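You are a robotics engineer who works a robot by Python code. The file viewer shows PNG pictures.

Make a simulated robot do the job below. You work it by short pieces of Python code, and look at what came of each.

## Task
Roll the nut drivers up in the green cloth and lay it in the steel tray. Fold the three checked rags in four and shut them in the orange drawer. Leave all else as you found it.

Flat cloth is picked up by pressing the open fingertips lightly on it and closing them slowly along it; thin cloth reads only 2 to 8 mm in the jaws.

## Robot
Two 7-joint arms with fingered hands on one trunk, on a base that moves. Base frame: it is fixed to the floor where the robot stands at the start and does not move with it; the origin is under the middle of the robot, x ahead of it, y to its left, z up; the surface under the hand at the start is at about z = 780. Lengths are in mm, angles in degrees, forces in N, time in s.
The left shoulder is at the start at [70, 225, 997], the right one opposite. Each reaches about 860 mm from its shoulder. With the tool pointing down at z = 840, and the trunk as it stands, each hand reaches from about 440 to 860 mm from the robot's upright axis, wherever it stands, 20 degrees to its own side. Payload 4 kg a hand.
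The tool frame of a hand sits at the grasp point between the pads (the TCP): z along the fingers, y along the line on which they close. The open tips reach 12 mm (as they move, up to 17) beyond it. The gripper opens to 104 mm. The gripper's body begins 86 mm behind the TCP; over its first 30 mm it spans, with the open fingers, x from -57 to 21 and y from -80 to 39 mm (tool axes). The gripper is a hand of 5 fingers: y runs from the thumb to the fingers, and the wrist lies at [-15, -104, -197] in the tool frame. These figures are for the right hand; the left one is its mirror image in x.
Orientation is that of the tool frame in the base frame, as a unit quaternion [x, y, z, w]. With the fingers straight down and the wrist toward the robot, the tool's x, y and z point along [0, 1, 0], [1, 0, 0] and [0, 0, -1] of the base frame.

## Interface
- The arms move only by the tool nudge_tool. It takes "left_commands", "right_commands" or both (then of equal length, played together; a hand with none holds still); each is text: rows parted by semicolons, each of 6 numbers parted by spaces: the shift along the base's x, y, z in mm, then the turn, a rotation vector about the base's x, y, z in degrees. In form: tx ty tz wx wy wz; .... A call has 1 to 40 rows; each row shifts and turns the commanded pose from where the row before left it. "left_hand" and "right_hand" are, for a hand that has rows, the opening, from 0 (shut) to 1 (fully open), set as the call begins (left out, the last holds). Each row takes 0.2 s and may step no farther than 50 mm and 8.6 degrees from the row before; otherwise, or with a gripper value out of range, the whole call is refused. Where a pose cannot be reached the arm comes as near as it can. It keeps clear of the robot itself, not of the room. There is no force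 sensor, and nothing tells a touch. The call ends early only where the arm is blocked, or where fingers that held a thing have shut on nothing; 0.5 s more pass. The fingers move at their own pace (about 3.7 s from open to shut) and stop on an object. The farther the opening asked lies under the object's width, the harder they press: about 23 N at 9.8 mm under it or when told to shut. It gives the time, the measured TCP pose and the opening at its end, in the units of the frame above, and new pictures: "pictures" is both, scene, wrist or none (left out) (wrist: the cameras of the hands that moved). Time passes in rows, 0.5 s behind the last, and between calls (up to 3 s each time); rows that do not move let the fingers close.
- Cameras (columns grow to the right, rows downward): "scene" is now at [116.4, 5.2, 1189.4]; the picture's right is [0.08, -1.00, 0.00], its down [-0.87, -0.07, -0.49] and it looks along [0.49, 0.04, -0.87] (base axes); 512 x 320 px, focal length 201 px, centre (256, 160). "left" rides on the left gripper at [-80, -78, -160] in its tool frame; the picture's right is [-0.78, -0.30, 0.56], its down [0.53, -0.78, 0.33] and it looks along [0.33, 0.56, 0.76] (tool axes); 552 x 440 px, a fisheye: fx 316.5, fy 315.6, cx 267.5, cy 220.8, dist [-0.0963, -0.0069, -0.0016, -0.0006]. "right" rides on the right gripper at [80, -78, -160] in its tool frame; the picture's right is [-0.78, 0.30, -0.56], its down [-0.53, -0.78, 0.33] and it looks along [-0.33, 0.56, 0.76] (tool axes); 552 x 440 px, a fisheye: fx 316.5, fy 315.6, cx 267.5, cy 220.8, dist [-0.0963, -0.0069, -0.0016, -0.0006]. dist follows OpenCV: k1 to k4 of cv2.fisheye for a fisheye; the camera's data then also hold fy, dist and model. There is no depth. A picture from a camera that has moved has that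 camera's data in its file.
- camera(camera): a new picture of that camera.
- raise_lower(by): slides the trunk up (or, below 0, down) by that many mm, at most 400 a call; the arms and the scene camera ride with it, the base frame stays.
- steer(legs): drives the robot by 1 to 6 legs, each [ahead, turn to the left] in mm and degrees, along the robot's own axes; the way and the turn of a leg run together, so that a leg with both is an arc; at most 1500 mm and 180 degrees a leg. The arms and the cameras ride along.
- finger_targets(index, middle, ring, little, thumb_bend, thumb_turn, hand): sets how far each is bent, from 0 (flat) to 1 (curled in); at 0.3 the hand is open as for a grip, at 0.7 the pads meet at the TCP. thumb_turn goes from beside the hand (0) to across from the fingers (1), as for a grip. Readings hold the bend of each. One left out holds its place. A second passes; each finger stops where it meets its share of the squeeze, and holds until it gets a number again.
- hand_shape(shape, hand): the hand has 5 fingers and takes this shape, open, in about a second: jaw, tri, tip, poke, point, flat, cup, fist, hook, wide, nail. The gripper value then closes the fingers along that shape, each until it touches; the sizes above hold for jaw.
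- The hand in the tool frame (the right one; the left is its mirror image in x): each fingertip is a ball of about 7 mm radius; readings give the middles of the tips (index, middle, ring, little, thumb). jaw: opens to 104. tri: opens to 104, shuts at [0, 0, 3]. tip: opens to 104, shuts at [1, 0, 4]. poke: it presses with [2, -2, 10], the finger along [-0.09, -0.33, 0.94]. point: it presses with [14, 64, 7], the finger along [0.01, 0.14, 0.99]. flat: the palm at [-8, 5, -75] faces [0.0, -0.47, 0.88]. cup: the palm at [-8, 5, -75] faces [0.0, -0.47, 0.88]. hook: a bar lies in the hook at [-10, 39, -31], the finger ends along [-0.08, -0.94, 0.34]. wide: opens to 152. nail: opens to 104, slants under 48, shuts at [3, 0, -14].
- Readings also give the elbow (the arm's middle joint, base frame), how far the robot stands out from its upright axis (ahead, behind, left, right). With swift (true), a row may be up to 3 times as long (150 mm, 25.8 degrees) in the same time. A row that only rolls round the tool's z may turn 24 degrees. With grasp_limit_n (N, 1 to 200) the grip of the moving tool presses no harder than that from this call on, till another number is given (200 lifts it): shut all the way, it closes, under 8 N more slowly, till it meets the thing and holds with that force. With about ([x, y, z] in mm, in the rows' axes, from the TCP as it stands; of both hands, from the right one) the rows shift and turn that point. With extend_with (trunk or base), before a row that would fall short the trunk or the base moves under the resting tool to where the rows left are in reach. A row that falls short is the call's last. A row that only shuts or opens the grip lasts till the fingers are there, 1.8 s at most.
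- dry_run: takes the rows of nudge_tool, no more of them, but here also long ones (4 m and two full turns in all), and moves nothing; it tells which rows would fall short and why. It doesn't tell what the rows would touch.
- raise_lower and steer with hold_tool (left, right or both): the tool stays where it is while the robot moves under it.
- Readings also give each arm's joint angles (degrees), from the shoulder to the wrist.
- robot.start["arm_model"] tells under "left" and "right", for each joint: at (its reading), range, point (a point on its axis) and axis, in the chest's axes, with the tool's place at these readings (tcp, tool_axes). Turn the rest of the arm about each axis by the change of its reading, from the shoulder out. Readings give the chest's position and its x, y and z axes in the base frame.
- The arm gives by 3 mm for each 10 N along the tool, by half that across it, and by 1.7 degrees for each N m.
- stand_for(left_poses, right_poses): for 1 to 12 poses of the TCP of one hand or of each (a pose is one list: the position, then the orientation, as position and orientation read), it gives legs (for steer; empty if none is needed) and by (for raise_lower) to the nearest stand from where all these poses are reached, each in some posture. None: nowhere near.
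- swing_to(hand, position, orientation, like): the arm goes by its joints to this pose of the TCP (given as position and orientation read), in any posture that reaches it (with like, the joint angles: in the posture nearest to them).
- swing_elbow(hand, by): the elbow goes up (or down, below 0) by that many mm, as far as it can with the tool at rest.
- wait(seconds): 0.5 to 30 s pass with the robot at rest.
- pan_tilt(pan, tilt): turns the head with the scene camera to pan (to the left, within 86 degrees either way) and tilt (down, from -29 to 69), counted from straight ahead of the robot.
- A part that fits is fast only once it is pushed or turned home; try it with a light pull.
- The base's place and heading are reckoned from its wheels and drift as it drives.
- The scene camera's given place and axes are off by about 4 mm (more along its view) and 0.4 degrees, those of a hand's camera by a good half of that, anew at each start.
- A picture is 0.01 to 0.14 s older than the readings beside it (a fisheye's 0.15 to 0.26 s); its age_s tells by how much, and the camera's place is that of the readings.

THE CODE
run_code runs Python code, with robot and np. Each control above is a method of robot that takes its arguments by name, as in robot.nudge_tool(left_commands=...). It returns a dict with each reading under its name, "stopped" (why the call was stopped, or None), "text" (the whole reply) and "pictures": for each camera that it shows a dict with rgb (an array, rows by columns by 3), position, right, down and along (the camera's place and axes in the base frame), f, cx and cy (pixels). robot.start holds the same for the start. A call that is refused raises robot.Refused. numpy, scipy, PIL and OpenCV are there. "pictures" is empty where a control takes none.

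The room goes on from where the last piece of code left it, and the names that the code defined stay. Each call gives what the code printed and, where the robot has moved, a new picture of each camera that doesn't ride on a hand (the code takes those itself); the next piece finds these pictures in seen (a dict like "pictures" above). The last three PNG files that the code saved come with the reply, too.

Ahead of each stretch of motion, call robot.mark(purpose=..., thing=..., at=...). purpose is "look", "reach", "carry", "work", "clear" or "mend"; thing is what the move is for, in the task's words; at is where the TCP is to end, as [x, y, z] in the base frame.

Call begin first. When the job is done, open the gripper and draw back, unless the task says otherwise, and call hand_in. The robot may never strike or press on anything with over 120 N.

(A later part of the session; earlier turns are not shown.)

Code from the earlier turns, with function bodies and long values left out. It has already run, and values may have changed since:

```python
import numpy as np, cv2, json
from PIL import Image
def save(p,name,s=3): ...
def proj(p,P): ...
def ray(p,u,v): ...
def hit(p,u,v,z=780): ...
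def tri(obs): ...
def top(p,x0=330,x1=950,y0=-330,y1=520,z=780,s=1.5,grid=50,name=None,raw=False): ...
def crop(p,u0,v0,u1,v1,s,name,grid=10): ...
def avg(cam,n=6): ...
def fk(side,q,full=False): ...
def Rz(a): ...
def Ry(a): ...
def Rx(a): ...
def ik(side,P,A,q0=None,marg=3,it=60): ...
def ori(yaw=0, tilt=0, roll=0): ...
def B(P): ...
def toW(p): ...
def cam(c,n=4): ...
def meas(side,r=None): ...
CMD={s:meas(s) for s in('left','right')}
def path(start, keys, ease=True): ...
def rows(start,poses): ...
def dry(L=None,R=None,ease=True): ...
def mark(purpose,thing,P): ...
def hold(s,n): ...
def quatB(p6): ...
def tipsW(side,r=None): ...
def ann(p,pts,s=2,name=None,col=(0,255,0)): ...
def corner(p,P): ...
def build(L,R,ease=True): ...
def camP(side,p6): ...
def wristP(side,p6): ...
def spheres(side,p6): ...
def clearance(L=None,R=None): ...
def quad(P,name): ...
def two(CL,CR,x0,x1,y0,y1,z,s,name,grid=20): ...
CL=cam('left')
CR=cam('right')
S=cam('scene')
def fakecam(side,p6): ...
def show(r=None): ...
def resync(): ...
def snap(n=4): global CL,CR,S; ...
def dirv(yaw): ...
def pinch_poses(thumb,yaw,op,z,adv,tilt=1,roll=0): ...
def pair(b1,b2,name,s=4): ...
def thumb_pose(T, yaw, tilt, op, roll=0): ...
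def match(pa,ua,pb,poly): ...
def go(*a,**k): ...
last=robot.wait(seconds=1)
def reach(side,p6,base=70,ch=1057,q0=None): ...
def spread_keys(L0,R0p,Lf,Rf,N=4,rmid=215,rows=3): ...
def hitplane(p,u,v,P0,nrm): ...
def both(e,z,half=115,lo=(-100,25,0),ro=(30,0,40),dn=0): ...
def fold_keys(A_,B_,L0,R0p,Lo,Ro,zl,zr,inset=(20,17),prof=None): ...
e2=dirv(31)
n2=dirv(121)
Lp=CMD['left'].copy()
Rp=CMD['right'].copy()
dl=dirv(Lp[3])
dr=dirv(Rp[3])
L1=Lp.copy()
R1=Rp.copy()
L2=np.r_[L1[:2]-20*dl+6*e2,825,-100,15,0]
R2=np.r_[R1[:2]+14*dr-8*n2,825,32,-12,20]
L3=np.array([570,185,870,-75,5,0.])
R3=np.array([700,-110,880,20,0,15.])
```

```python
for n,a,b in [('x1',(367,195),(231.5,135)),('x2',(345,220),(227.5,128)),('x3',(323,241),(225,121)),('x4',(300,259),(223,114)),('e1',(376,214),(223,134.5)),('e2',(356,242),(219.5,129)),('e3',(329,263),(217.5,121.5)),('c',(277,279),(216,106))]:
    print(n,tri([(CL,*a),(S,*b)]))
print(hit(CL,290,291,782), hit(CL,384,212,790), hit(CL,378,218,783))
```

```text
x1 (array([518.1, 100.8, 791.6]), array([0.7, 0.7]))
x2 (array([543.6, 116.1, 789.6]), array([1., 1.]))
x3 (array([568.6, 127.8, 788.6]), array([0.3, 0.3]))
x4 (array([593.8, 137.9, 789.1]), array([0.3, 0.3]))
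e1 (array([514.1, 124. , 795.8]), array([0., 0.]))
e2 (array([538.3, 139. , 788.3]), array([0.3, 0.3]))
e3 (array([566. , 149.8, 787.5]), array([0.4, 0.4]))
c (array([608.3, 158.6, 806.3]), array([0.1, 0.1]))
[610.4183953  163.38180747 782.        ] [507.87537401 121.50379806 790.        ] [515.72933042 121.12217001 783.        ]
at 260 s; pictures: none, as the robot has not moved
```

```python
res=[]
for yaw in (0,20,40):
  for tilt in (20,35,50):
    for roll in (20,40,60,80):
        q0=None; out=[]
        for u in (345,280,210,150):
            e,q,el=reach('right',(u,-50,677,yaw,tilt,roll),q0=q0); q0=q; out.append((e,q))
        wr=np.array([345,-50,677])+ori(yaw,tilt,roll)@np.array([-15,-104,-197])
        if max(o[0] for o in out)<3: print(yaw,tilt,roll,wr.round(),out[0][1],out[-1][1],el)
Image.fromarray(cv2.resize(CL['rgb'].astype(np.uint8),None,fx=2,fy=2,interpolation=cv2.INTER_CUBIC)).save('a.png')
print({k:v for k,v in last.items() if k not in('text','pictures')})
```

```text
0 20 20 [ 186. -131.  811.] [25.0, 43.0, -105.0, 138.0, -46.0, -84.0, 107.0] [0.0, 36.0, -124.0, 131.0, -80.0, -101.0, 108.0] [130.0, -408.0, 782.0]
0 20 40 [ 199. -188.  774.] [9.0, 56.0, -87.0, 133.0, -60.0, -51.0, 128.0] [-15.0, 53.0, -102.0, 128.0, -96.0, -67.0, 134.0] [81.0, -479.0, 853.0]
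0 20 60 [ 218. -228.  722.] [-43.0, 19.0, -12.0, 122.0, -77.0, 24.0, 133.0] [-60.0, 45.0, -38.0, 120.0, 22.0, 34.0, 23.0] [-64.0, -448.0, 923.0]
0 20 80 [ 241. -247.  660.] [-26.0, 39.0, -34.0, 108.0, -4.0, 32.0, 84.0] [-55.0, 38.0, -32.0, 108.0, -7.0, 49.0, 66.0] [-71.0, -418.0, 891.0]
0 35 20 [ 157. -131.  765.] [15.0, 43.0, -103.0, 130.0, -69.0, -81.0, 109.0] [-8.0, 37.0, -118.0, 120.0, -97.0, -97.0, 110.0] [95.0, -411.0, 788.0]
0 35 40 [ 179. -188.  733.] [-6.0, 52.0, -76.0, 126.0, -87.0, -48.0, 137.0] [-25.0, 51.0, -90.0, 119.0, -116.0, -67.0, 140.0] [43.0, -468.0, 854.0]
0 35 80 [ 249. -247.  633.] [-22.0, 39.0, -38.0, 101.0, 0.0, 44.0, 69.0] [-48.0, 39.0, -39.0, 102.0, -3.0, 59.0, 51.0] [-44.0, -425.0, 868.0]
0 50 20 [ 140. -131.  713.] [8.0, 41.0, -99.0, 120.0, -89.0, -80.0, 115.0] [-12.0, 36.0, -112.0, 109.0, -112.0, -98.0, 113.0] [75.0, -404.0, 787.0]
0 50 40 [ 170. -188.  688.] [-11.0, 48.0, -71.0, 116.0, -112.0, -51.0, 148.0] [-29.0, 47.0, -84.0, 109.0, -132.0, -72.0, 145.0] [24.0, -451.0, 846.0]
0 50 60 [ 213. -228.  652.] [-41.0, 10.0, -8.0, 107.0, -43.0, 49.0, 77.0] [-62.0, 26.0, -23.0, 105.0, -15.0, 61.0, 36.0] [-116.0, -362.0, 899.0]
0 50 80 [ 263. -247.  610.] [-15.0, 39.0, -45.0, 94.0, 3.0, 56.0, 56.0] [-39.0, 41.0, -47.0, 97.0, -1.0, 68.0, 37.0] [-11.0, -431.0, 847.0]
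20 20 20 [ 223. -181.  811.] [24.0, 56.0, -96.0, 139.0, -39.0, -54.0, 98.0] [-5.0, 53.0, -111.0, 137.0, -81.0, -68.0, 102.0] [113.0, -478.0, 846.0]
20 20 40 [ 255. -230.  774.] [-2.0, 60.0, -62.0, 130.0, -42.0, -16.0, 110.0] [-51.0, 57.0, -49.0, 133.0, -113.0, -21.0, 147.0] [-2.0, -494.0, 927.0]
20 20 60 [ 287. -261.  722.] [-0.0, 59.0, -61.0, 117.0, 16.0, 16.0, 65.0] [-42.0, 59.0, -50.0, 123.0, 15.0, 26.0, 37.0] [25.0, -499.0, 911.0]
20 20 80 [ 314. -270.  660.] [24.0, 55.0, -91.0, 101.0, 28.0, 43.0, 71.0] [0.0, 59.0, -94.0, 110.0, 27.0, 48.0, 45.0] [139.0, -498.0, 871.0]
20 35 20 [ 196. -191.  765.] [5.0, 56.0, -84.0, 132.0, -70.0, -46.0, 111.0] [-18.0, 54.0, -99.0, 126.0, -105.0, -64.0, 115.0] [73.0, -479.0, 856.0]
20 35 40 [ 236. -237.  733.] [-39.0, 28.0, -16.0, 124.0, -75.0, 23.0, 113.0] [-60.0, 47.0, -37.0, 123.0, 13.0, 29.0, 8.0] [-55.0, -459.0, 928.0]
20 35 60 [ 280. -263.  687.] [-5.0, 54.0, -58.0, 111.0, 13.0, 30.0, 55.0] [-36.0, 56.0, -55.0, 115.0, 12.0, 40.0, 30.0] [33.0, -491.0, 892.0]
20 35 80 [ 322. -268.  633.] [26.0, 51.0, -94.0, 95.0, 27.0, 56.0, 60.0] [5.0, 55.0, -99.0, 104.0, 23.0, 59.0, 36.0] [154.0, -485.0, 853.0]
20 50 20 [ 180. -197.  713.] [-6.0, 52.0, -75.0, 122.0, -103.0, -46.0, 131.0] [-25.0, 51.0, -89.0, 115.0, -126.0, -67.0, 128.0] [46.0, -468.0, 853.0]
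20 50 60 [ 282. -263.  652.] [-5.0, 50.0, -57.0, 103.0, 10.0, 45.0, 46.0] [-31.0, 53.0, -59.0, 108.0, 7.0, 54.0, 23.0] [39.0, -479.0, 870.0]
20 50 80 [ 335. -263.  610.] [42.0, 43.0, -118.0, 88.0, 39.0, 74.0, 40.0] [25.0, 47.0, -124.0, 98.0, 33.0, 73.0, 16.0] [228.0, -456.0, 837.0]
40 20 40 [ 322. -250.  774.] [34.0, 63.0, -91.0, 124.0, 37.0, 3.0, 40.0] [-36.0, 64.0, -52.0, 135.0, 21.0, 3.0, 19.0] [55.0, -514.0, 921.0]
40 20 60 [ 362. -268.  722.] [8.0, 54.0, -58.0, 109.0, 144.0, -33.0, -60.0] [-28.0, 61.0, -51.0, 123.0, 148.0, -26.0, -90.0] [68.0, -505.0, 897.0]
40 20 80 [ 391. -268.  660.] [9.0, 45.0, -56.0, 92.0, 152.0, -56.0, -59.0] [-18.0, 54.0, -56.0, 109.0, 152.0, -48.0, -80.0] [85.0, -482.0, 856.0]
40 35 20 [ 253. -234.  765.] [-14.0, 56.0, -49.0, 129.0, -58.0, -5.0, 97.0] [-63.0, 49.0, -34.0, 131.0, 9.0, 16.0, -4.0] [-55.0, -465.0, 939.0]
40 35 40 [ 306. -263.  733.] [21.0, 62.0, -82.0, 118.0, 26.0, 20.0, 37.0] [-19.0, 66.0, -74.0, 126.0, 30.0, 26.0, 2.0] [95.0, -518.0, 910.0]
40 35 60 [ 357. -273.  687.] [-14.0, 34.0, -24.0, 103.0, 125.0, -58.0, -63.0] [-48.0, 37.0, -19.0, 116.0, 125.0, -56.0, -85.0] [-48.0, -419.0, 865.0]
40 35 80 [ 398. -263.  633.] [7.0, 39.0, -51.0, 85.0, 154.0, -68.0, -73.0] [-20.0, 48.0, -52.0, 103.0, 151.0, -61.0, -91.0] [73.0, -461.0, 835.0]
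40 50 20 [ 241. -244.  713.] [-40.0, 15.0, -6.0, 119.0, -71.0, 44.0, 86.0] [-54.0, 50.0, -41.0, 119.0, 7.0, 38.0, -5.0] [-34.0, -467.0, 914.0]
40 50 40 [ 300. -268.  688.] [11.0, 57.0, -74.0, 109.0, 17.0, 37.0, 34.0] [-18.0, 61.0, -75.0, 116.0, 17.0, 43.0, 6.0] [92.0, -506.0, 889.0]
40 50 60 [ 358. -272.  652.] [31.0, 51.0, -94.0, 95.0, 15.0, 56.0, 53.0] [10.0, 58.0, -98.0, 108.0, 12.0, 53.0, 28.0] [169.0, -495.0, 868.0]
40 50 80 [ 409. -253.  610.] [6.0, 33.0, -47.0, 78.0, 153.0, -80.0, -84.0] [-19.0, 42.0, -49.0, 97.0, 149.0, -73.0, -101.0] [68.0, -437.0, 814.0]
{'stopped': None, 't': 259.8, 'left_position': [509.3, 317.7, 868.9], 'left_orientation': [0.967, 0.25, 0.009, 0.042], 'left_grip_width': 30.3, 'left_shape': 'jaw', 'left_bend': [0.59, 0.59, 0.58, 0.59, 0.58, 1.0], 'left_fingertips': [[-5.4, 22.7, 4.7], [10.8, 22.5, 3.7], [28.5, 22.5, 1.1], [42.7, 23.6, -11.9], [0.0, -23.7, 3.3]], 'left_joint angles': [64.3, 57.1, -56.2, 105.1, 102.2, -69.2, -33.8], 'left_elbow': [190.0, 556.0, 982.0], 'right_position': [705.6, 63.6, 879.7], 'right_orientation': [0.468, 0.874, 0.061, -0.114], 'right_grip_width': 29.6, 'right_shape': 'jaw', 'right_bend': [0.58, 0.58, 0.59, 0.59, 0.59, 1.0], 'right_fingertips': [[6.4, 21.7, 4.3], [-11.2, 22.1, 4.1], [-26.8, 22.4, 0.2], [-42.7, 24.1, -12.1], [-0.3, -23.8, 2.9]], 'right_joint angles': [86.9, 41.1, -83.6, 89.9, 79.7, -55.5, 36.3], 'right_elbow': [496.0, -315.0, 1044.0], "left joints allow a turn about the tool's z of": [150.0, -180.0], "right joints allow a turn about the tool's z of": [130.0, -100.0], 'trunk travel left (down, up)': [-551.0, 389.0], 'robot x, y, heading': [69.4, 17.3, 14.4], 'stands out': [690.0, 270.0, 570.0, 500.0], 'chest position': [69.8, 17.9, 1055.9], 'chest axes': [[0.9695, 0.2451, -0.0005], [-0.2451, 0.9695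, -0.0003], [0.0004, 0.0004, 1.0]], 'head pan, tilt': [4.4, 60.8]}
at 260 s; pictures: a.png
```

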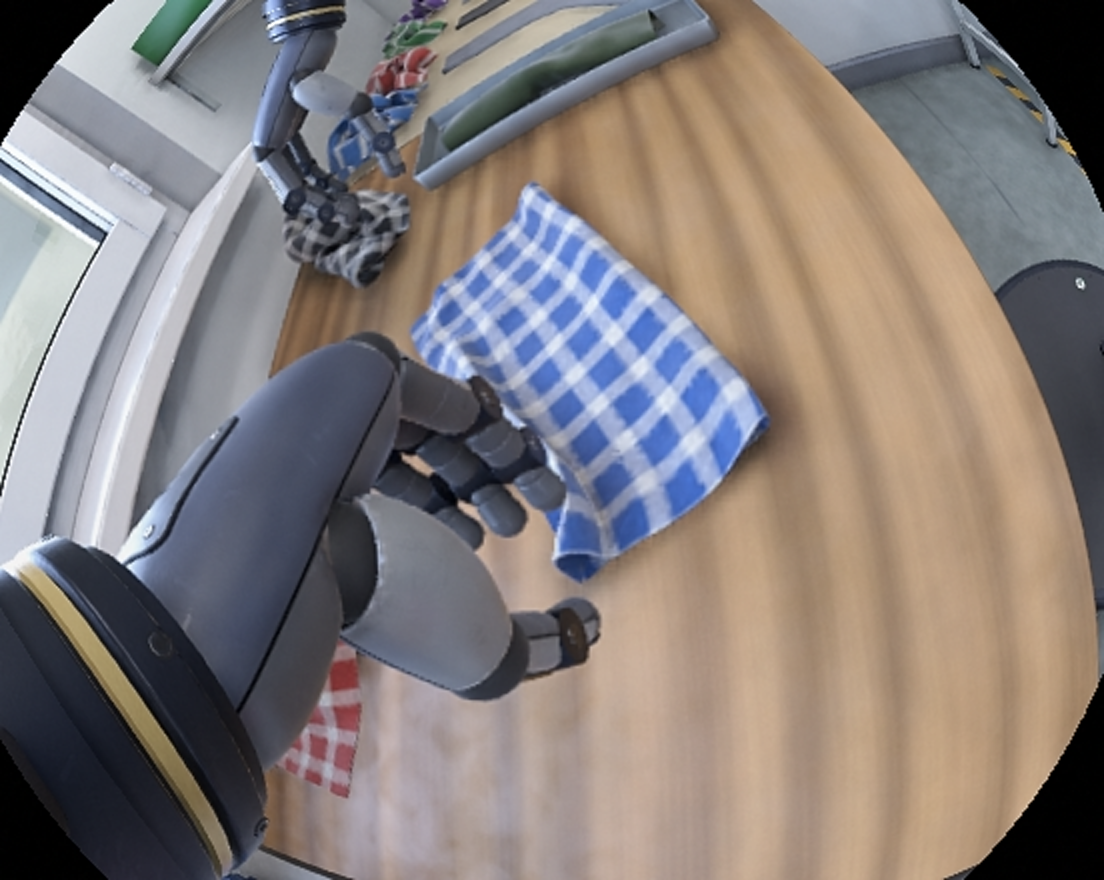

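```python
yaw=-68
Ed=np.array([552,144.5]); thumb=Ed-13*dirv(yaw)
P1,P2=pinch_poses(thumb,yaw,37,793,16,tilt=3)
Pa=P1.copy(); Pa[2]=812
Rw=np.array([500,-215,900,12,12,25.])
print(reach('left',P1),reach('right',Rw),clearance([(Pa,5),(P1,3)],[(Rw,8)]))
mark('reach','blue checked rag, short edge',P1[:3])
go([(Pa,5),(P1,3)],[(Rw,8)],lh=37)
snap(4)
print(tipsW('left').round(1))
crop(CL,180,170,420,380,4,'a.png',20)
```

```text
(np.float64(0.0), [59.0, 53.0, -64.0, 111.0, 85.0, -58.0, -18.0], [326.0, 478.0, 954.0]) (np.float64(0.0), [79.0, 90.0, -81.0, 137.0, 72.0, -36.0, 50.0], [163.0, -555.0, 1056.0]) [248, 246, 243, 248, 262, 280, 296, 305]
t 261.9 stopped None chest z 1056.9
  left [557.4, 132.0, 793.3, -67.7, 3.1, -0.1] err [0.5, -0.5, 0.3, 0.3, 0.1, -0.1] w 36.3 q [58, 53, -64, 111, 84, -58, -18] elb [326, 478, 953]
  right [499.5, -214.5, 900.0, 11.7, 12.1, 25.2] err [-0.5, 0.5, 0.0, -0.3, 0.1, 0.2] w 29.6 q [79, 90, -82, 138, 72, -35, 51] elb [162, -555, 1056]
[[562.2 105.9 791.5]
 [577.5 112.1 790.6]
 [592.8 118.9 794.2]
 [607.8 123.4 806.5]
 [547.4 156.5 789.1]]
at 262 s; pictures: scene, a.png
```

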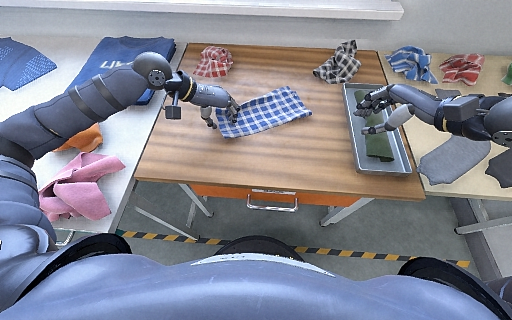

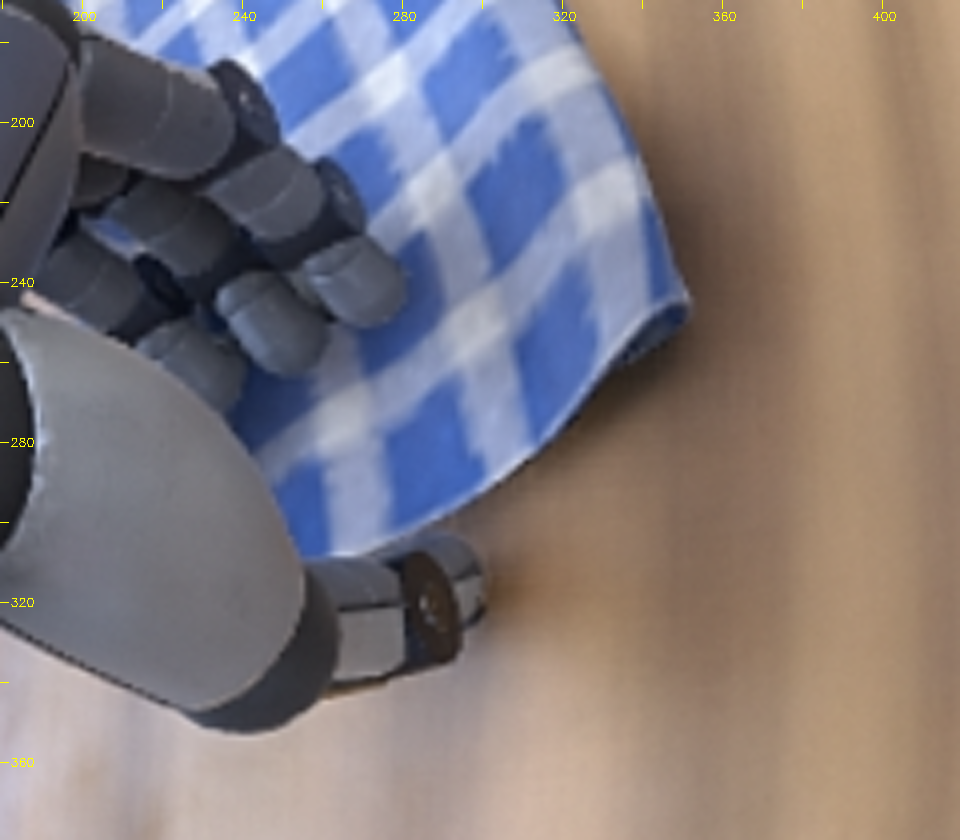

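```python
P1b=P1.copy(); P1b[2]=791.8; P2b=P2.copy(); P2b[2]=791.3
go([(P1b,1),(P2b,6),(P2b,1)],lh=0,ease=False,grasp_limit_n=12)
snap(4)
print(tipsW('left').round(1))
crop(CL,180,170,420,380,4,'a.png',20)
```

```text
t 263.9 stopped None chest z 1056.8
  left [563.7, 117.7, 793.4, -67.8, 3.2, 0.2] err [0.9, 0.1, 2.1, 0.2, 0.2, 0.2] w 0.0 q [59, 50, -64, 110, 83, -59, -16] elb [337, 468, 949]
  right [499.7, -214.7, 899.6, 11.7, 12.0, 25.2] err [-0.3, 0.3, -0.4, -0.3, 0.0, 0.2] w 29.6 q [79, 90, -82, 138, 72, -36, 51] elb [163, -555, 1056]
[[559.3 112.6 789.3]
 [574.3 121.6 789.5]
 [589.2 129.2 792.4]
 [603.2 132.1 805.8]
 [559.3 128.  788.8]]
at 264 s; pictures: scene, a.png
```

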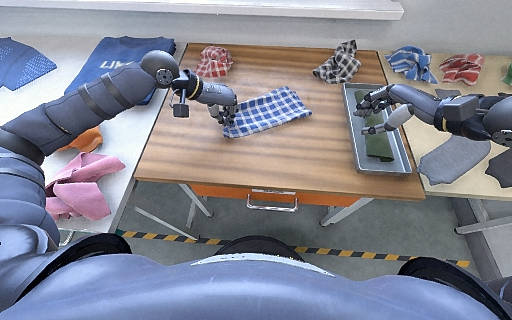

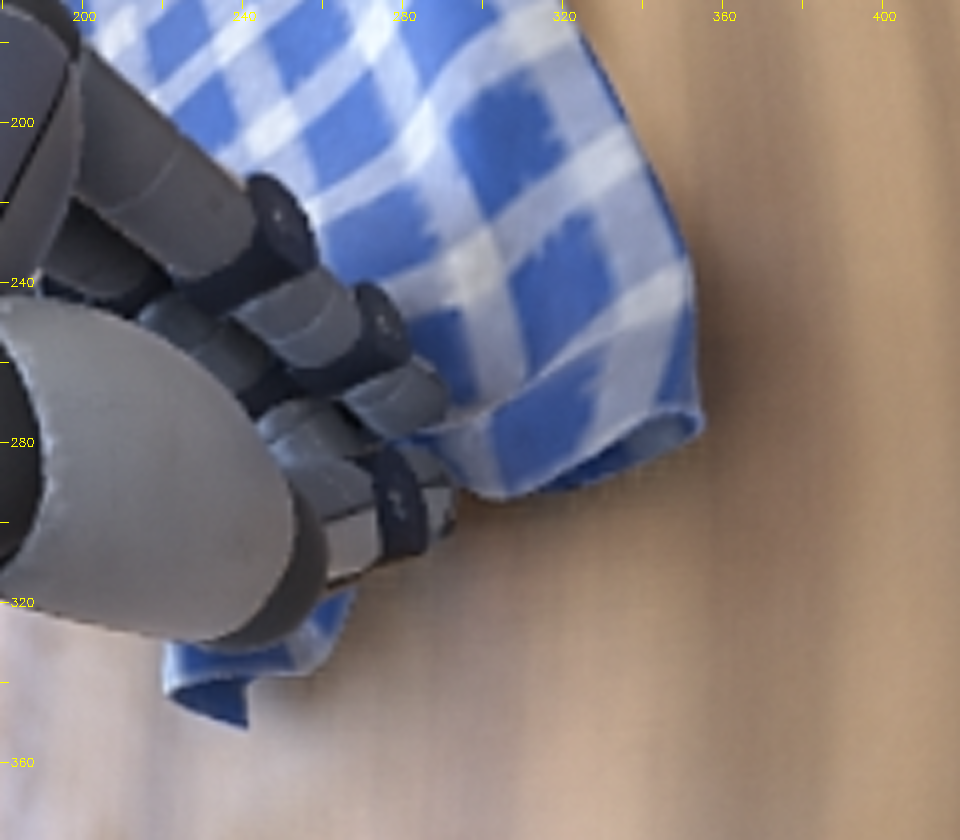

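```python
d=dirv(-68)
La=P2b.copy(); La[2]=812; La[:2]+=3*d
Lb=P2b.copy(); Lb[2]=835; Lb[:2]+=14*d; Lb[4]=8
mark('work','blue checked rag: second fold',[645,-85,805])
go([(La,2),(Lb,2)])
snap(4)
crop(CL,160,130,420,400,3.5,'a.png',20)
crop(S,200,75,325,150,8,'b.png',10)
```

```text
t 265.3 stopped None chest z 1056.8
  left [568.2, 104.6, 834.4, -67.9, 7.7, -0.2] err [0.1, 0.0, -0.6, 0.1, -0.3, -0.2] w 0.0 q [61, 50, -61, 111, 86, -59, -15] elb [342, 468, 956]
  right [500.1, -214.4, 899.7, 11.7, 12.0, 25.2] err [0.1, 0.6, -0.3, -0.3, 0.0, 0.2] w 29.6 q [79, 90, -82, 138, 72, -36, 51] elb [163, -555, 1056]
at 265 s; pictures: scene, a.png, b.png
```

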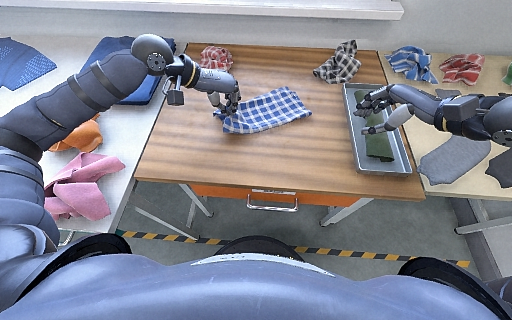

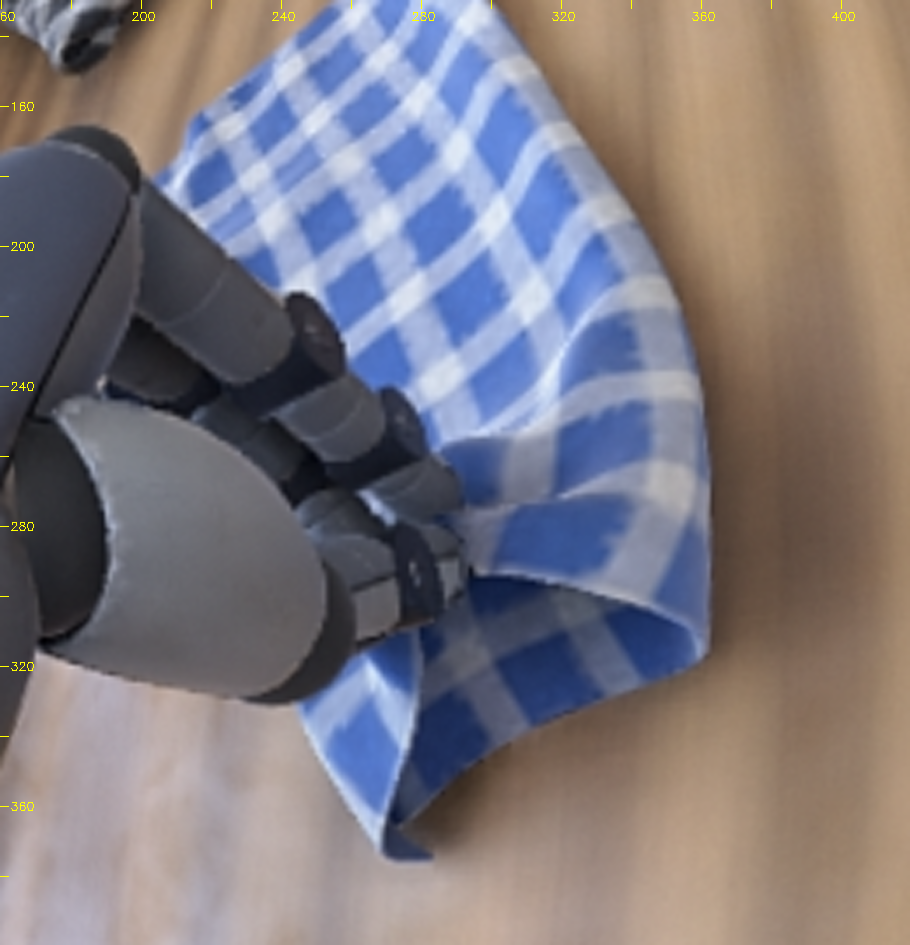

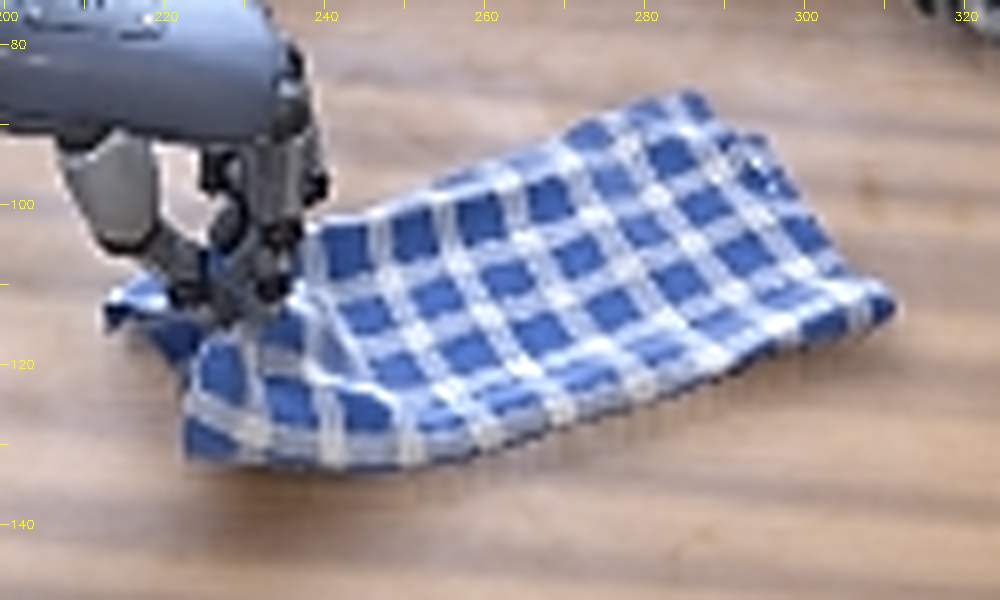

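```python
Image.fromarray(cv2.resize(CR['rgb'].astype(np.uint8),None,fx=2,fy=2,interpolation=cv2.INTER_CUBIC)).save('a.png')
for n,a,b in [('end',(361,316),(223,131.5)),('s1',(352,266),(232,129)),('s2',(351,239),(240.5,128)),('s3',(345,213),(249,126)),('s4',(333,188),(260,125.5)),('s5',(320,167),(269,123.5)),('s6',(307,148),(278.5,121)),('s7',(295,133),(288,118))]:
    print(n,tri([(CL,*a),(S,*b)]))
two(CL,S,470,770,-160,200,792,2.5,'b.png')
```

```text
end (array([524. , 125.3, 797.3]), array([0.3, 0.3]))
s1 (array([522.7,  97.4, 814.5]), array([1.3, 1.3]))
s2 (array([526.4,  76. , 812.5]), array([1.5, 1.5]))
s3 (array([532.1,  54.2, 812.9]), array([3.7, 3.7]))
s4 (array([544.4,  24.2, 803.9]), array([2.9, 2.9]))
s5 (array([555.3,  -1. , 803.1]), array([2.1, 2.1]))
s6 (array([567.5, -27.8, 803. ]), array([1.3, 1.3]))
s7 (array([581.7, -54.9, 802.2]), array([1.2, 1.2]))
at 265 s; pictures: a.png, b.png
```

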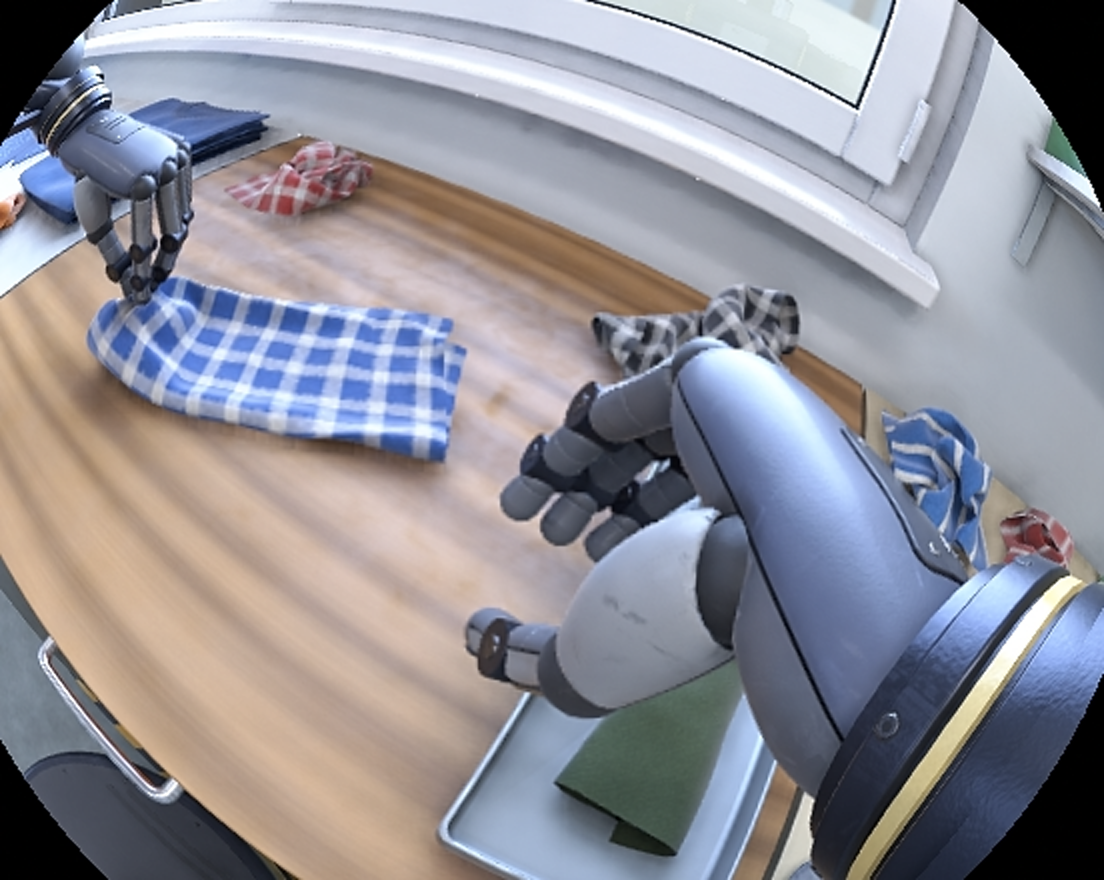

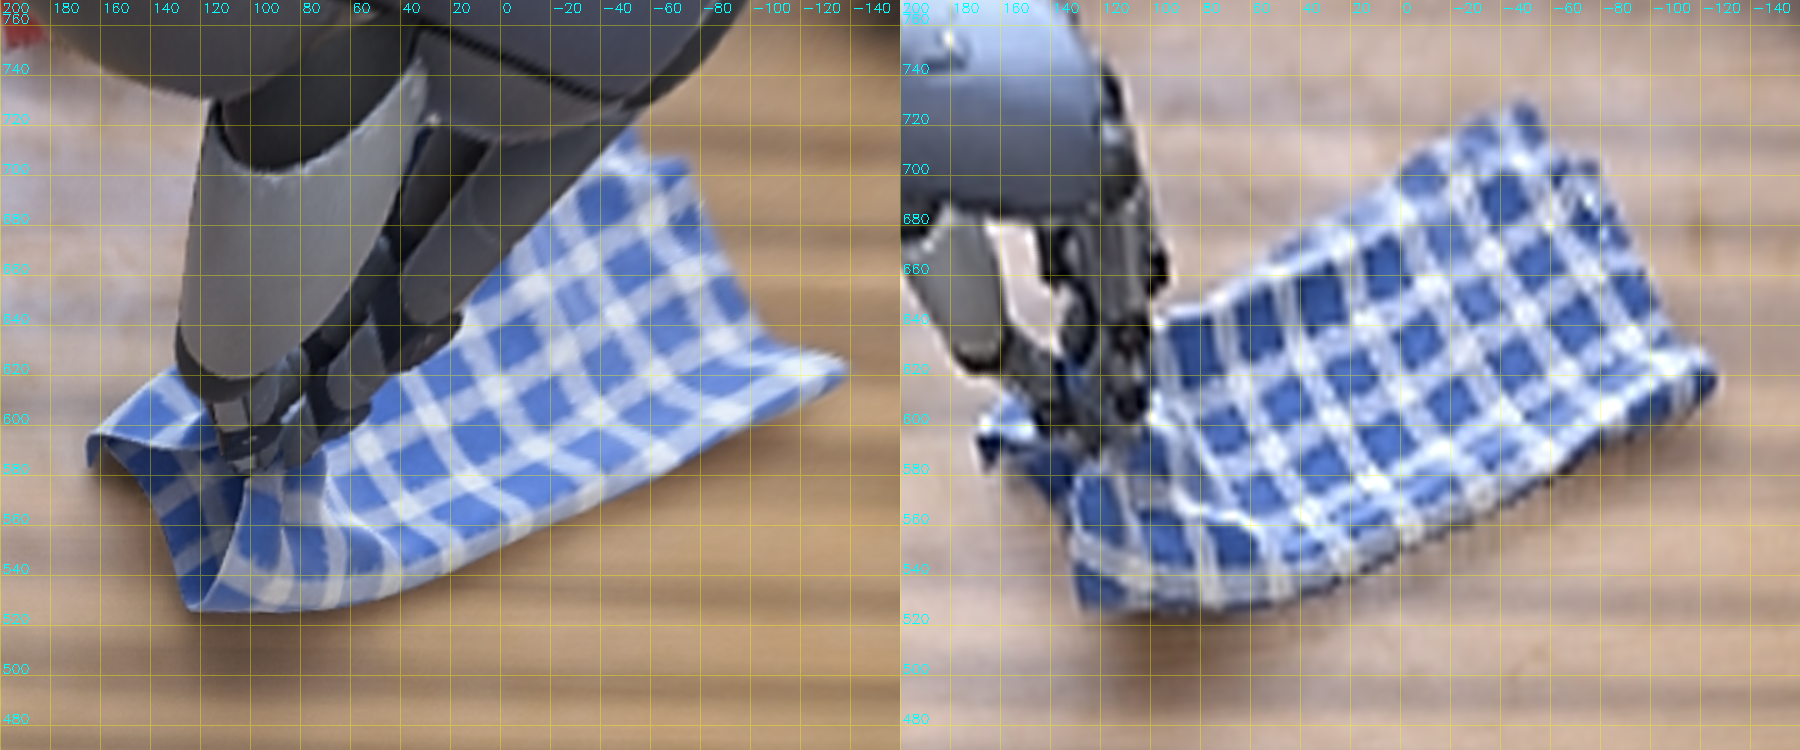

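```python
def scoop(E,yaw,tilt=25,roll=0,op=30,out=16,depth=10,zt=789,opc=4):
    d=dirv(yaw); E=np.array(E[:2],float)
    return (thumb_pose(np.r_[E-out*d,zt],yaw,tilt,op,roll),thumb_pose(np.r_[E+depth*d,zt],yaw,tilt,op,roll),thumb_pose(np.r_[E+(depth+3)*d,zt+1],yaw,tilt,opc,roll))
S0,S1,S2=scoop((535,28),20,25,15,30)
print(S0.round(1),S1.round(1),S2.round(1),reach('right',S1))
Lh=CMD['left'].copy(); Lh[4]=28; Lh[3]=-75
Sa=S0.copy(); Sa[2]+=25; Sa[:2]-=[5,25]
print(reach('left',Lh),clearance([(Lh,6),(Lh,2),(Lh,3),(Lh,4)],[(Sa,6),(S0,2),(S1,3),(S2,4)]))
for P in (S0,S1,S2): print((P[:3]+np.array(last['right_fingertips'])@ori(*P[3:]).T).round(0).tolist())
```

```text
[538.2  28.3 801.3  20.   25.   15. ] [562.6  37.2 801.3  20.   25.   15. ] [554.4  34.2 796.8  20.   25.   15. ] (np.float64(0.0), [66.0, 34.0, -91.0, 123.0, 6.0, -59.0, 90.0], [400.0, -393.0, 941.0])
(np.float64(0.1), [47.0, 55.0, -52.0, 107.0, 110.0, -45.0, -48.0], [297.0, 485.0, 927.0]) [249, 210, 165, 120, 83, 58, 46, 39, 33, 28, 26, 27, 29, 31, 32]
[[555.0, 42.0, 808.0], [563.0, 27.0, 804.0], [569.0, 12.0, 804.0], [574.0, -6.0, 812.0], [519.0, 22.0, 789.0]]
[[580.0, 51.0, 808.0], [587.0, 36.0, 804.0], [593.0, 21.0, 804.0], [598.0, 3.0, 812.0], [543.0, 31.0, 789.0]]
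[[571.0, 48.0, 804.0], [579.0, 33.0, 800.0], [585.0, 18.0, 800.0], [590.0, -0.0, 808.0], [535.0, 28.0, 784.0]]
at 265 s; pictures: none, as the robot has not moved
```

```python
mark('mend','blue checked rag: hold up the fold',S2[:3])
go([(Lh,6),(Lh,2),(Lh,3)],[(Sa,6),(S0,2),(S1,3)],rh=30)
go(R=[(S2,5),(S2,1)],rh=0,ease=False,grasp_limit_n=12)
snap(4)
print(tipsW('right').round(1))
pair((120,130,440,400),(60,130,380,400),'a.png',s=2.8)
```

```text
t 267.8 stopped None chest z 1055.5
  left [568.5, 105.0, 834.5, -74.8, 28.0, -0.3] err [0.4, 0.4, -0.5, 0.2, 0.0, -0.3] w 0.0 q [46, 54, -50, 108, 109, -46, -47] elb [298, 483, 921]
  right [562.1, 37.4, 801.5, 19.9, 25.0, 15.2] err [-0.5, 0.2, 0.2, -0.1, -0.0, 0.2] w 30.7 q [64, 34, -88, 124, 6, -60, 88] elb [398, -394, 931]
t 269.5 stopped None chest z 1055.5
  left [568.7, 104.9, 834.4, -74.8, 28.0, -0.3] err [0.6, 0.3, -0.6, 0.2, 0.0, -0.3] w 0.0 q [46, 54, -50, 108, 109, -46, -47] elb [298, 483, 921]
  right [554.4, 34.8, 797.5, 19.8, 25.1, 15.3] err [0.0, 0.6, 0.7, -0.2, 0.1, 0.3] w 0.0 q [63, 35, -89, 125, 4, -60, 88] elb [394, -397, 926]
[[553.9  43.5 795.7]
 [563.2  28.4 791. ]
 [569.9  13.2 794. ]
 [572.1  -6.5 799.1]
 [548.1  33.8 788.7]]
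at 270 s; pictures: scene, a.png
```

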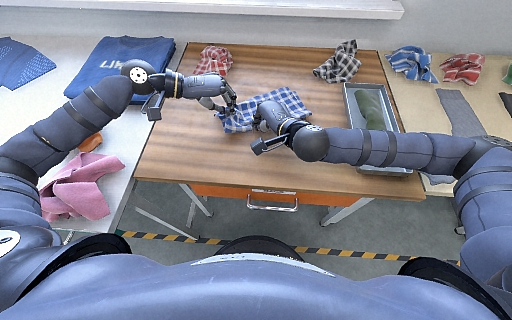

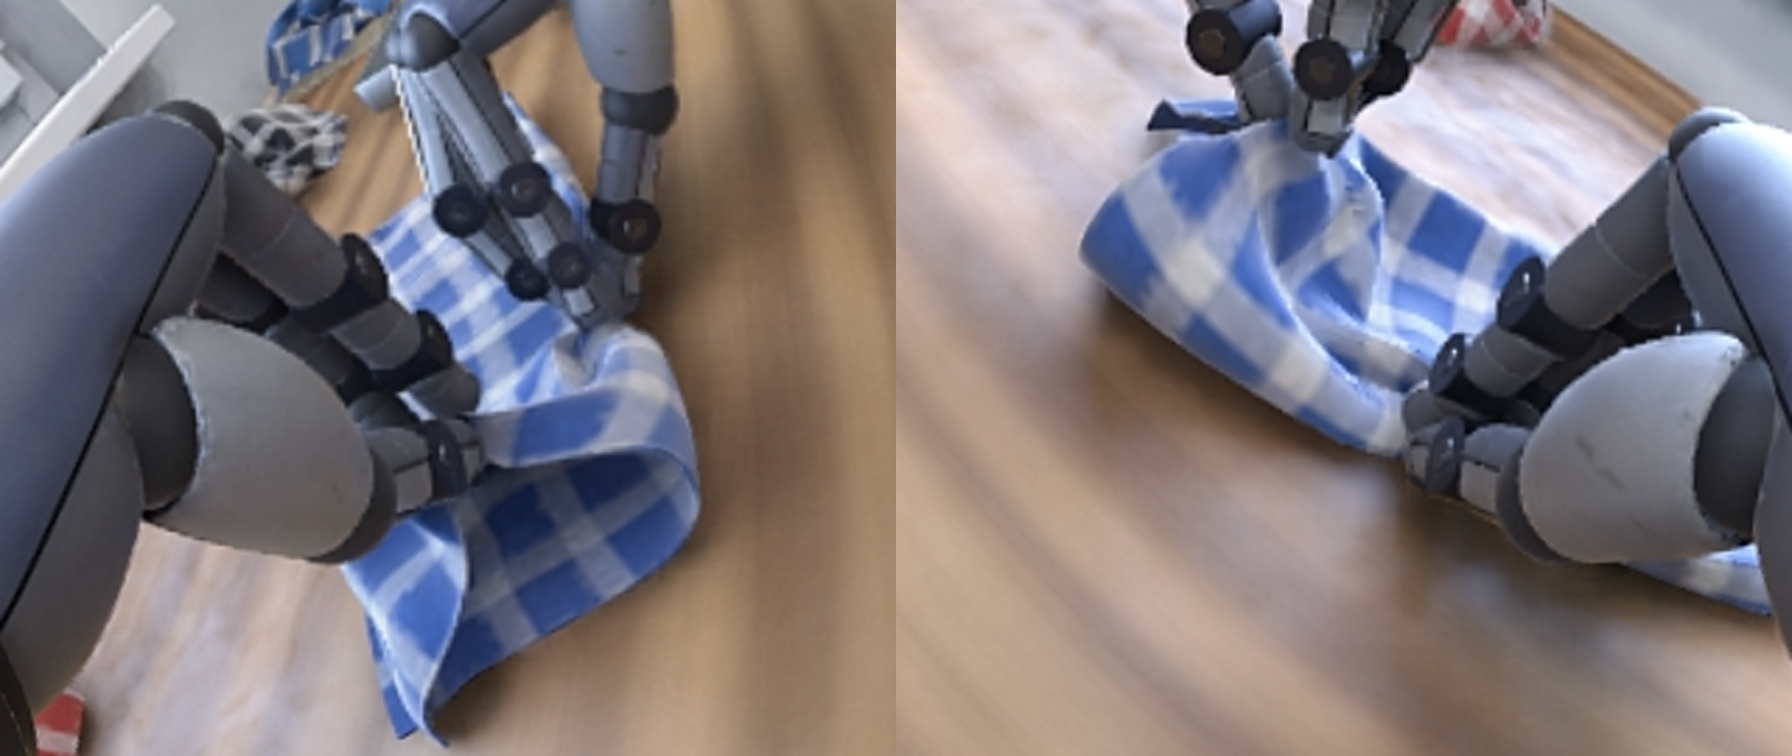

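```python
a=crop(CL,290,200,380,290,9,None,10); b=crop(CR,205,245,295,335,9,None,10)
Image.fromarray(np.hstack([a,b])).save('a.png')
print(last['right_bend'],last['right_fingertips'],last['left_bend'],last['left_fingertips'])
```

```text
[0.71, 0.7, 0.71, 0.72, 0.7, 1.0] [[7.3, 1.5, 4.8], [-10.9, 2.8, 5.8], [-26.4, 5.1, -0.7], [-43.2, 3.1, -12.1], [-0.2, -9.4, 5.4]] [0.7, 0.71, 0.72, 0.72, 0.7, 1.0] [[-4.8, 2.4, 4.4], [11.3, 0.2, 3.9], [27.9, -1.0, 1.0], [42.0, 2.3, -12.2], [-0.1, -10.2, 3.0]]
at 270 s; pictures: a.png
```

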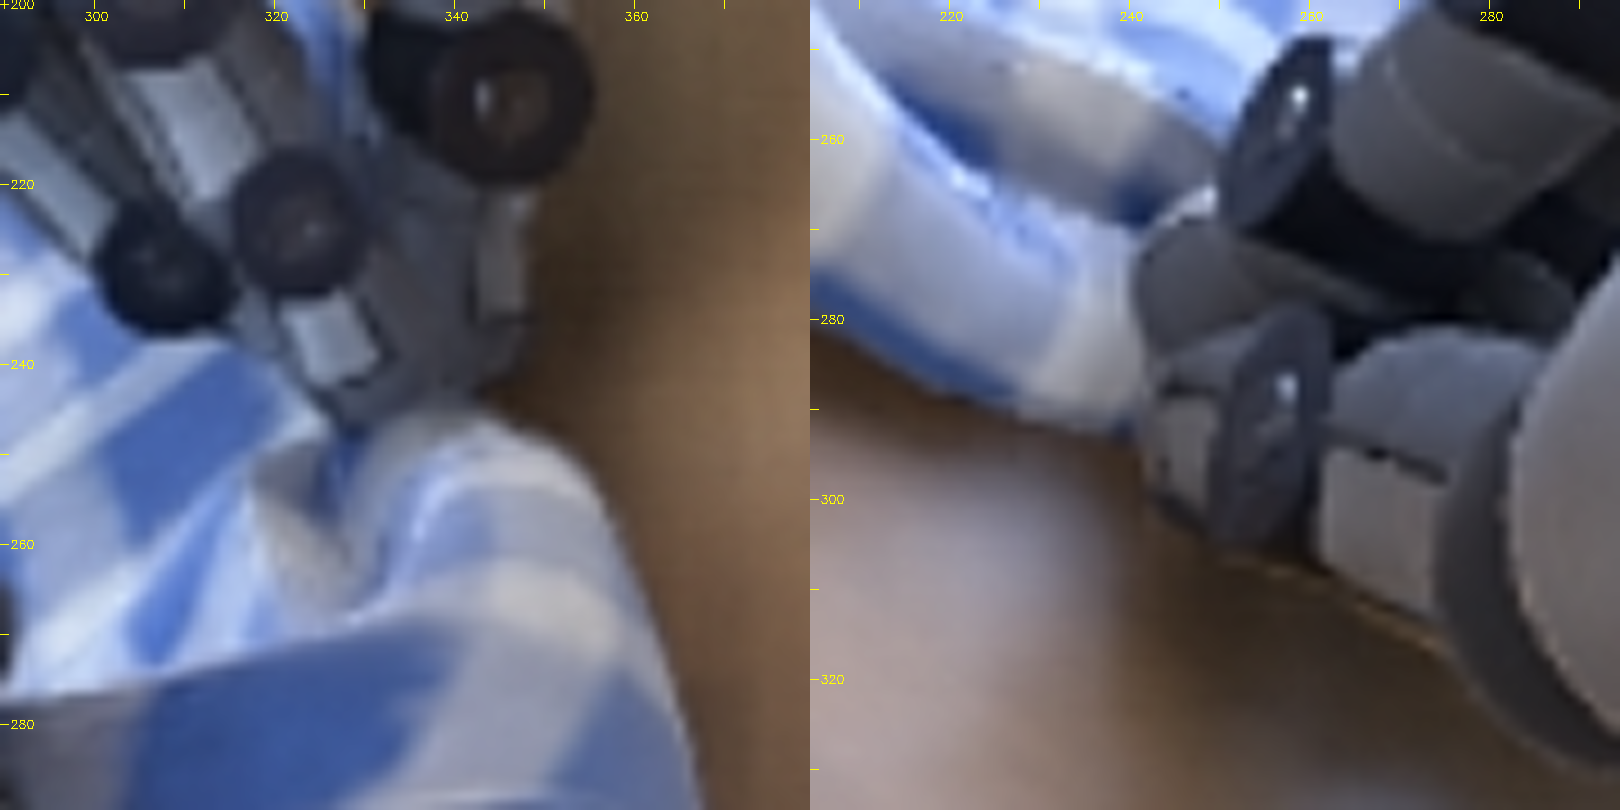

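```python
Sb=S0.copy(); Sb[2]+=2
Lh2=Lh.copy(); Lh2[2]=868; Lh2[:2]+=8*dirv(-68)
go([(Lh,2),(Lh2,4)],[(Sb,4),(Sb,2)],rh=32)
snap(4)
pair((120,130,440,400),(60,130,380,400),'a.png',s=2.8)
```

```text
t 271.8 stopped None chest z 1055.4
  left [571.3, 97.1, 866.7, -74.8, 28.0, -0.3] err [0.2, -0.1, -1.3, 0.2, 0.0, -0.3] w 0.0 q [51, 54, -51, 109, 109, -47, -42] elb [310, 482, 934]
  right [538.4, 28.9, 802.9, 19.8, 25.1, 15.3] err [0.2, 0.6, -0.4, -0.2, 0.1, 0.3] w 31.4 q [62, 36, -89, 128, 4, -63, 88] elb [388, -403, 925]
at 273 s; pictures: scene, a.png
```

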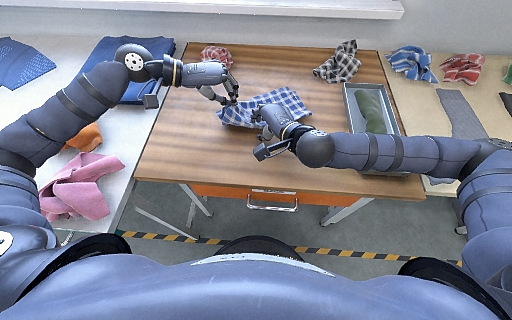

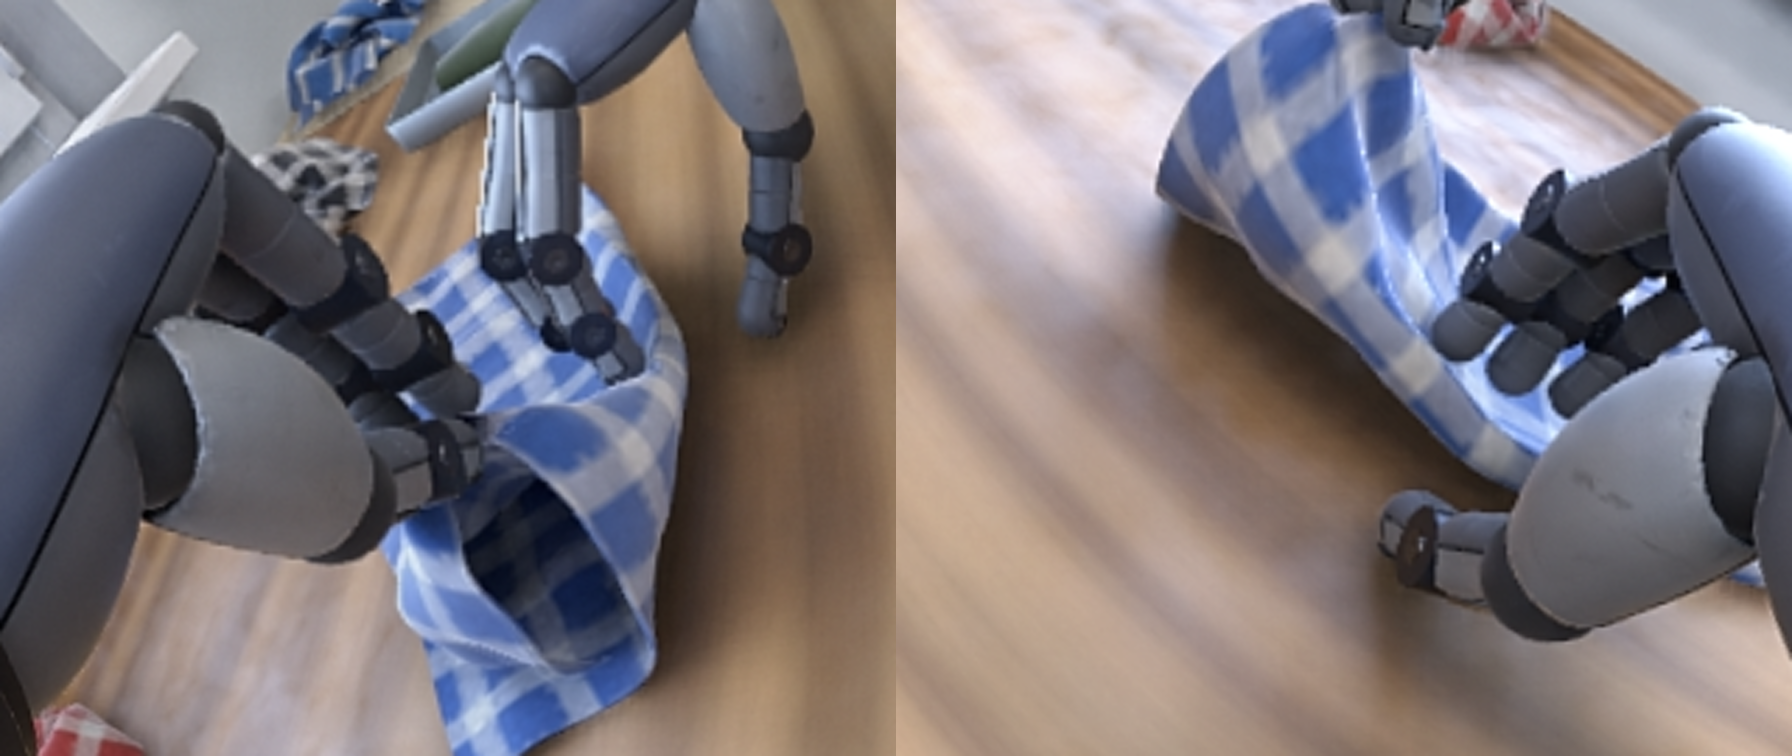

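```python
mark('mend','blue checked rag: lay the top layer back',[556,133,797])
Ra=Sb.copy(); Ra[2]=840; Ra[:2]+=[-12,-20]
Rw=np.array([480,-170,890,15,15,25.])
La=np.array([565,110,830,-72,22,0.]); Lb=np.array([556,134,799,-68,14,0.])
go([(CMD['left'],2),(La,3),(Lb,4)],[(Ra,3),(Rw,6)])
snap(4)
two(CL,S,470,770,-160,200,786,2.5,'b.png')
crop(CL,160,130,420,400,3.5,'a.png',20)
```

```text
t 274.4 stopped None chest z 1055.9
  left [561.1, 124.1, 810.1, -69.5, 17.4, 0.1] err [5.1, -9.9, 11.1, -1.5, 3.4, 0.1] w 0.0 q [51, 57, -57, 112, 95, -46, -31] elb [297, 494, 941]
  right [501.9, -90.9, 872.8, 17.4, 19.6, 20.2] err [21.9, 79.1, -17.2, 2.4, 4.6, -4.8] w 31.4 q [72, 66, -83, 144, 29, -50, 82] elb [291, -517, 1010]
at 274 s; pictures: scene, b.png, a.png
```

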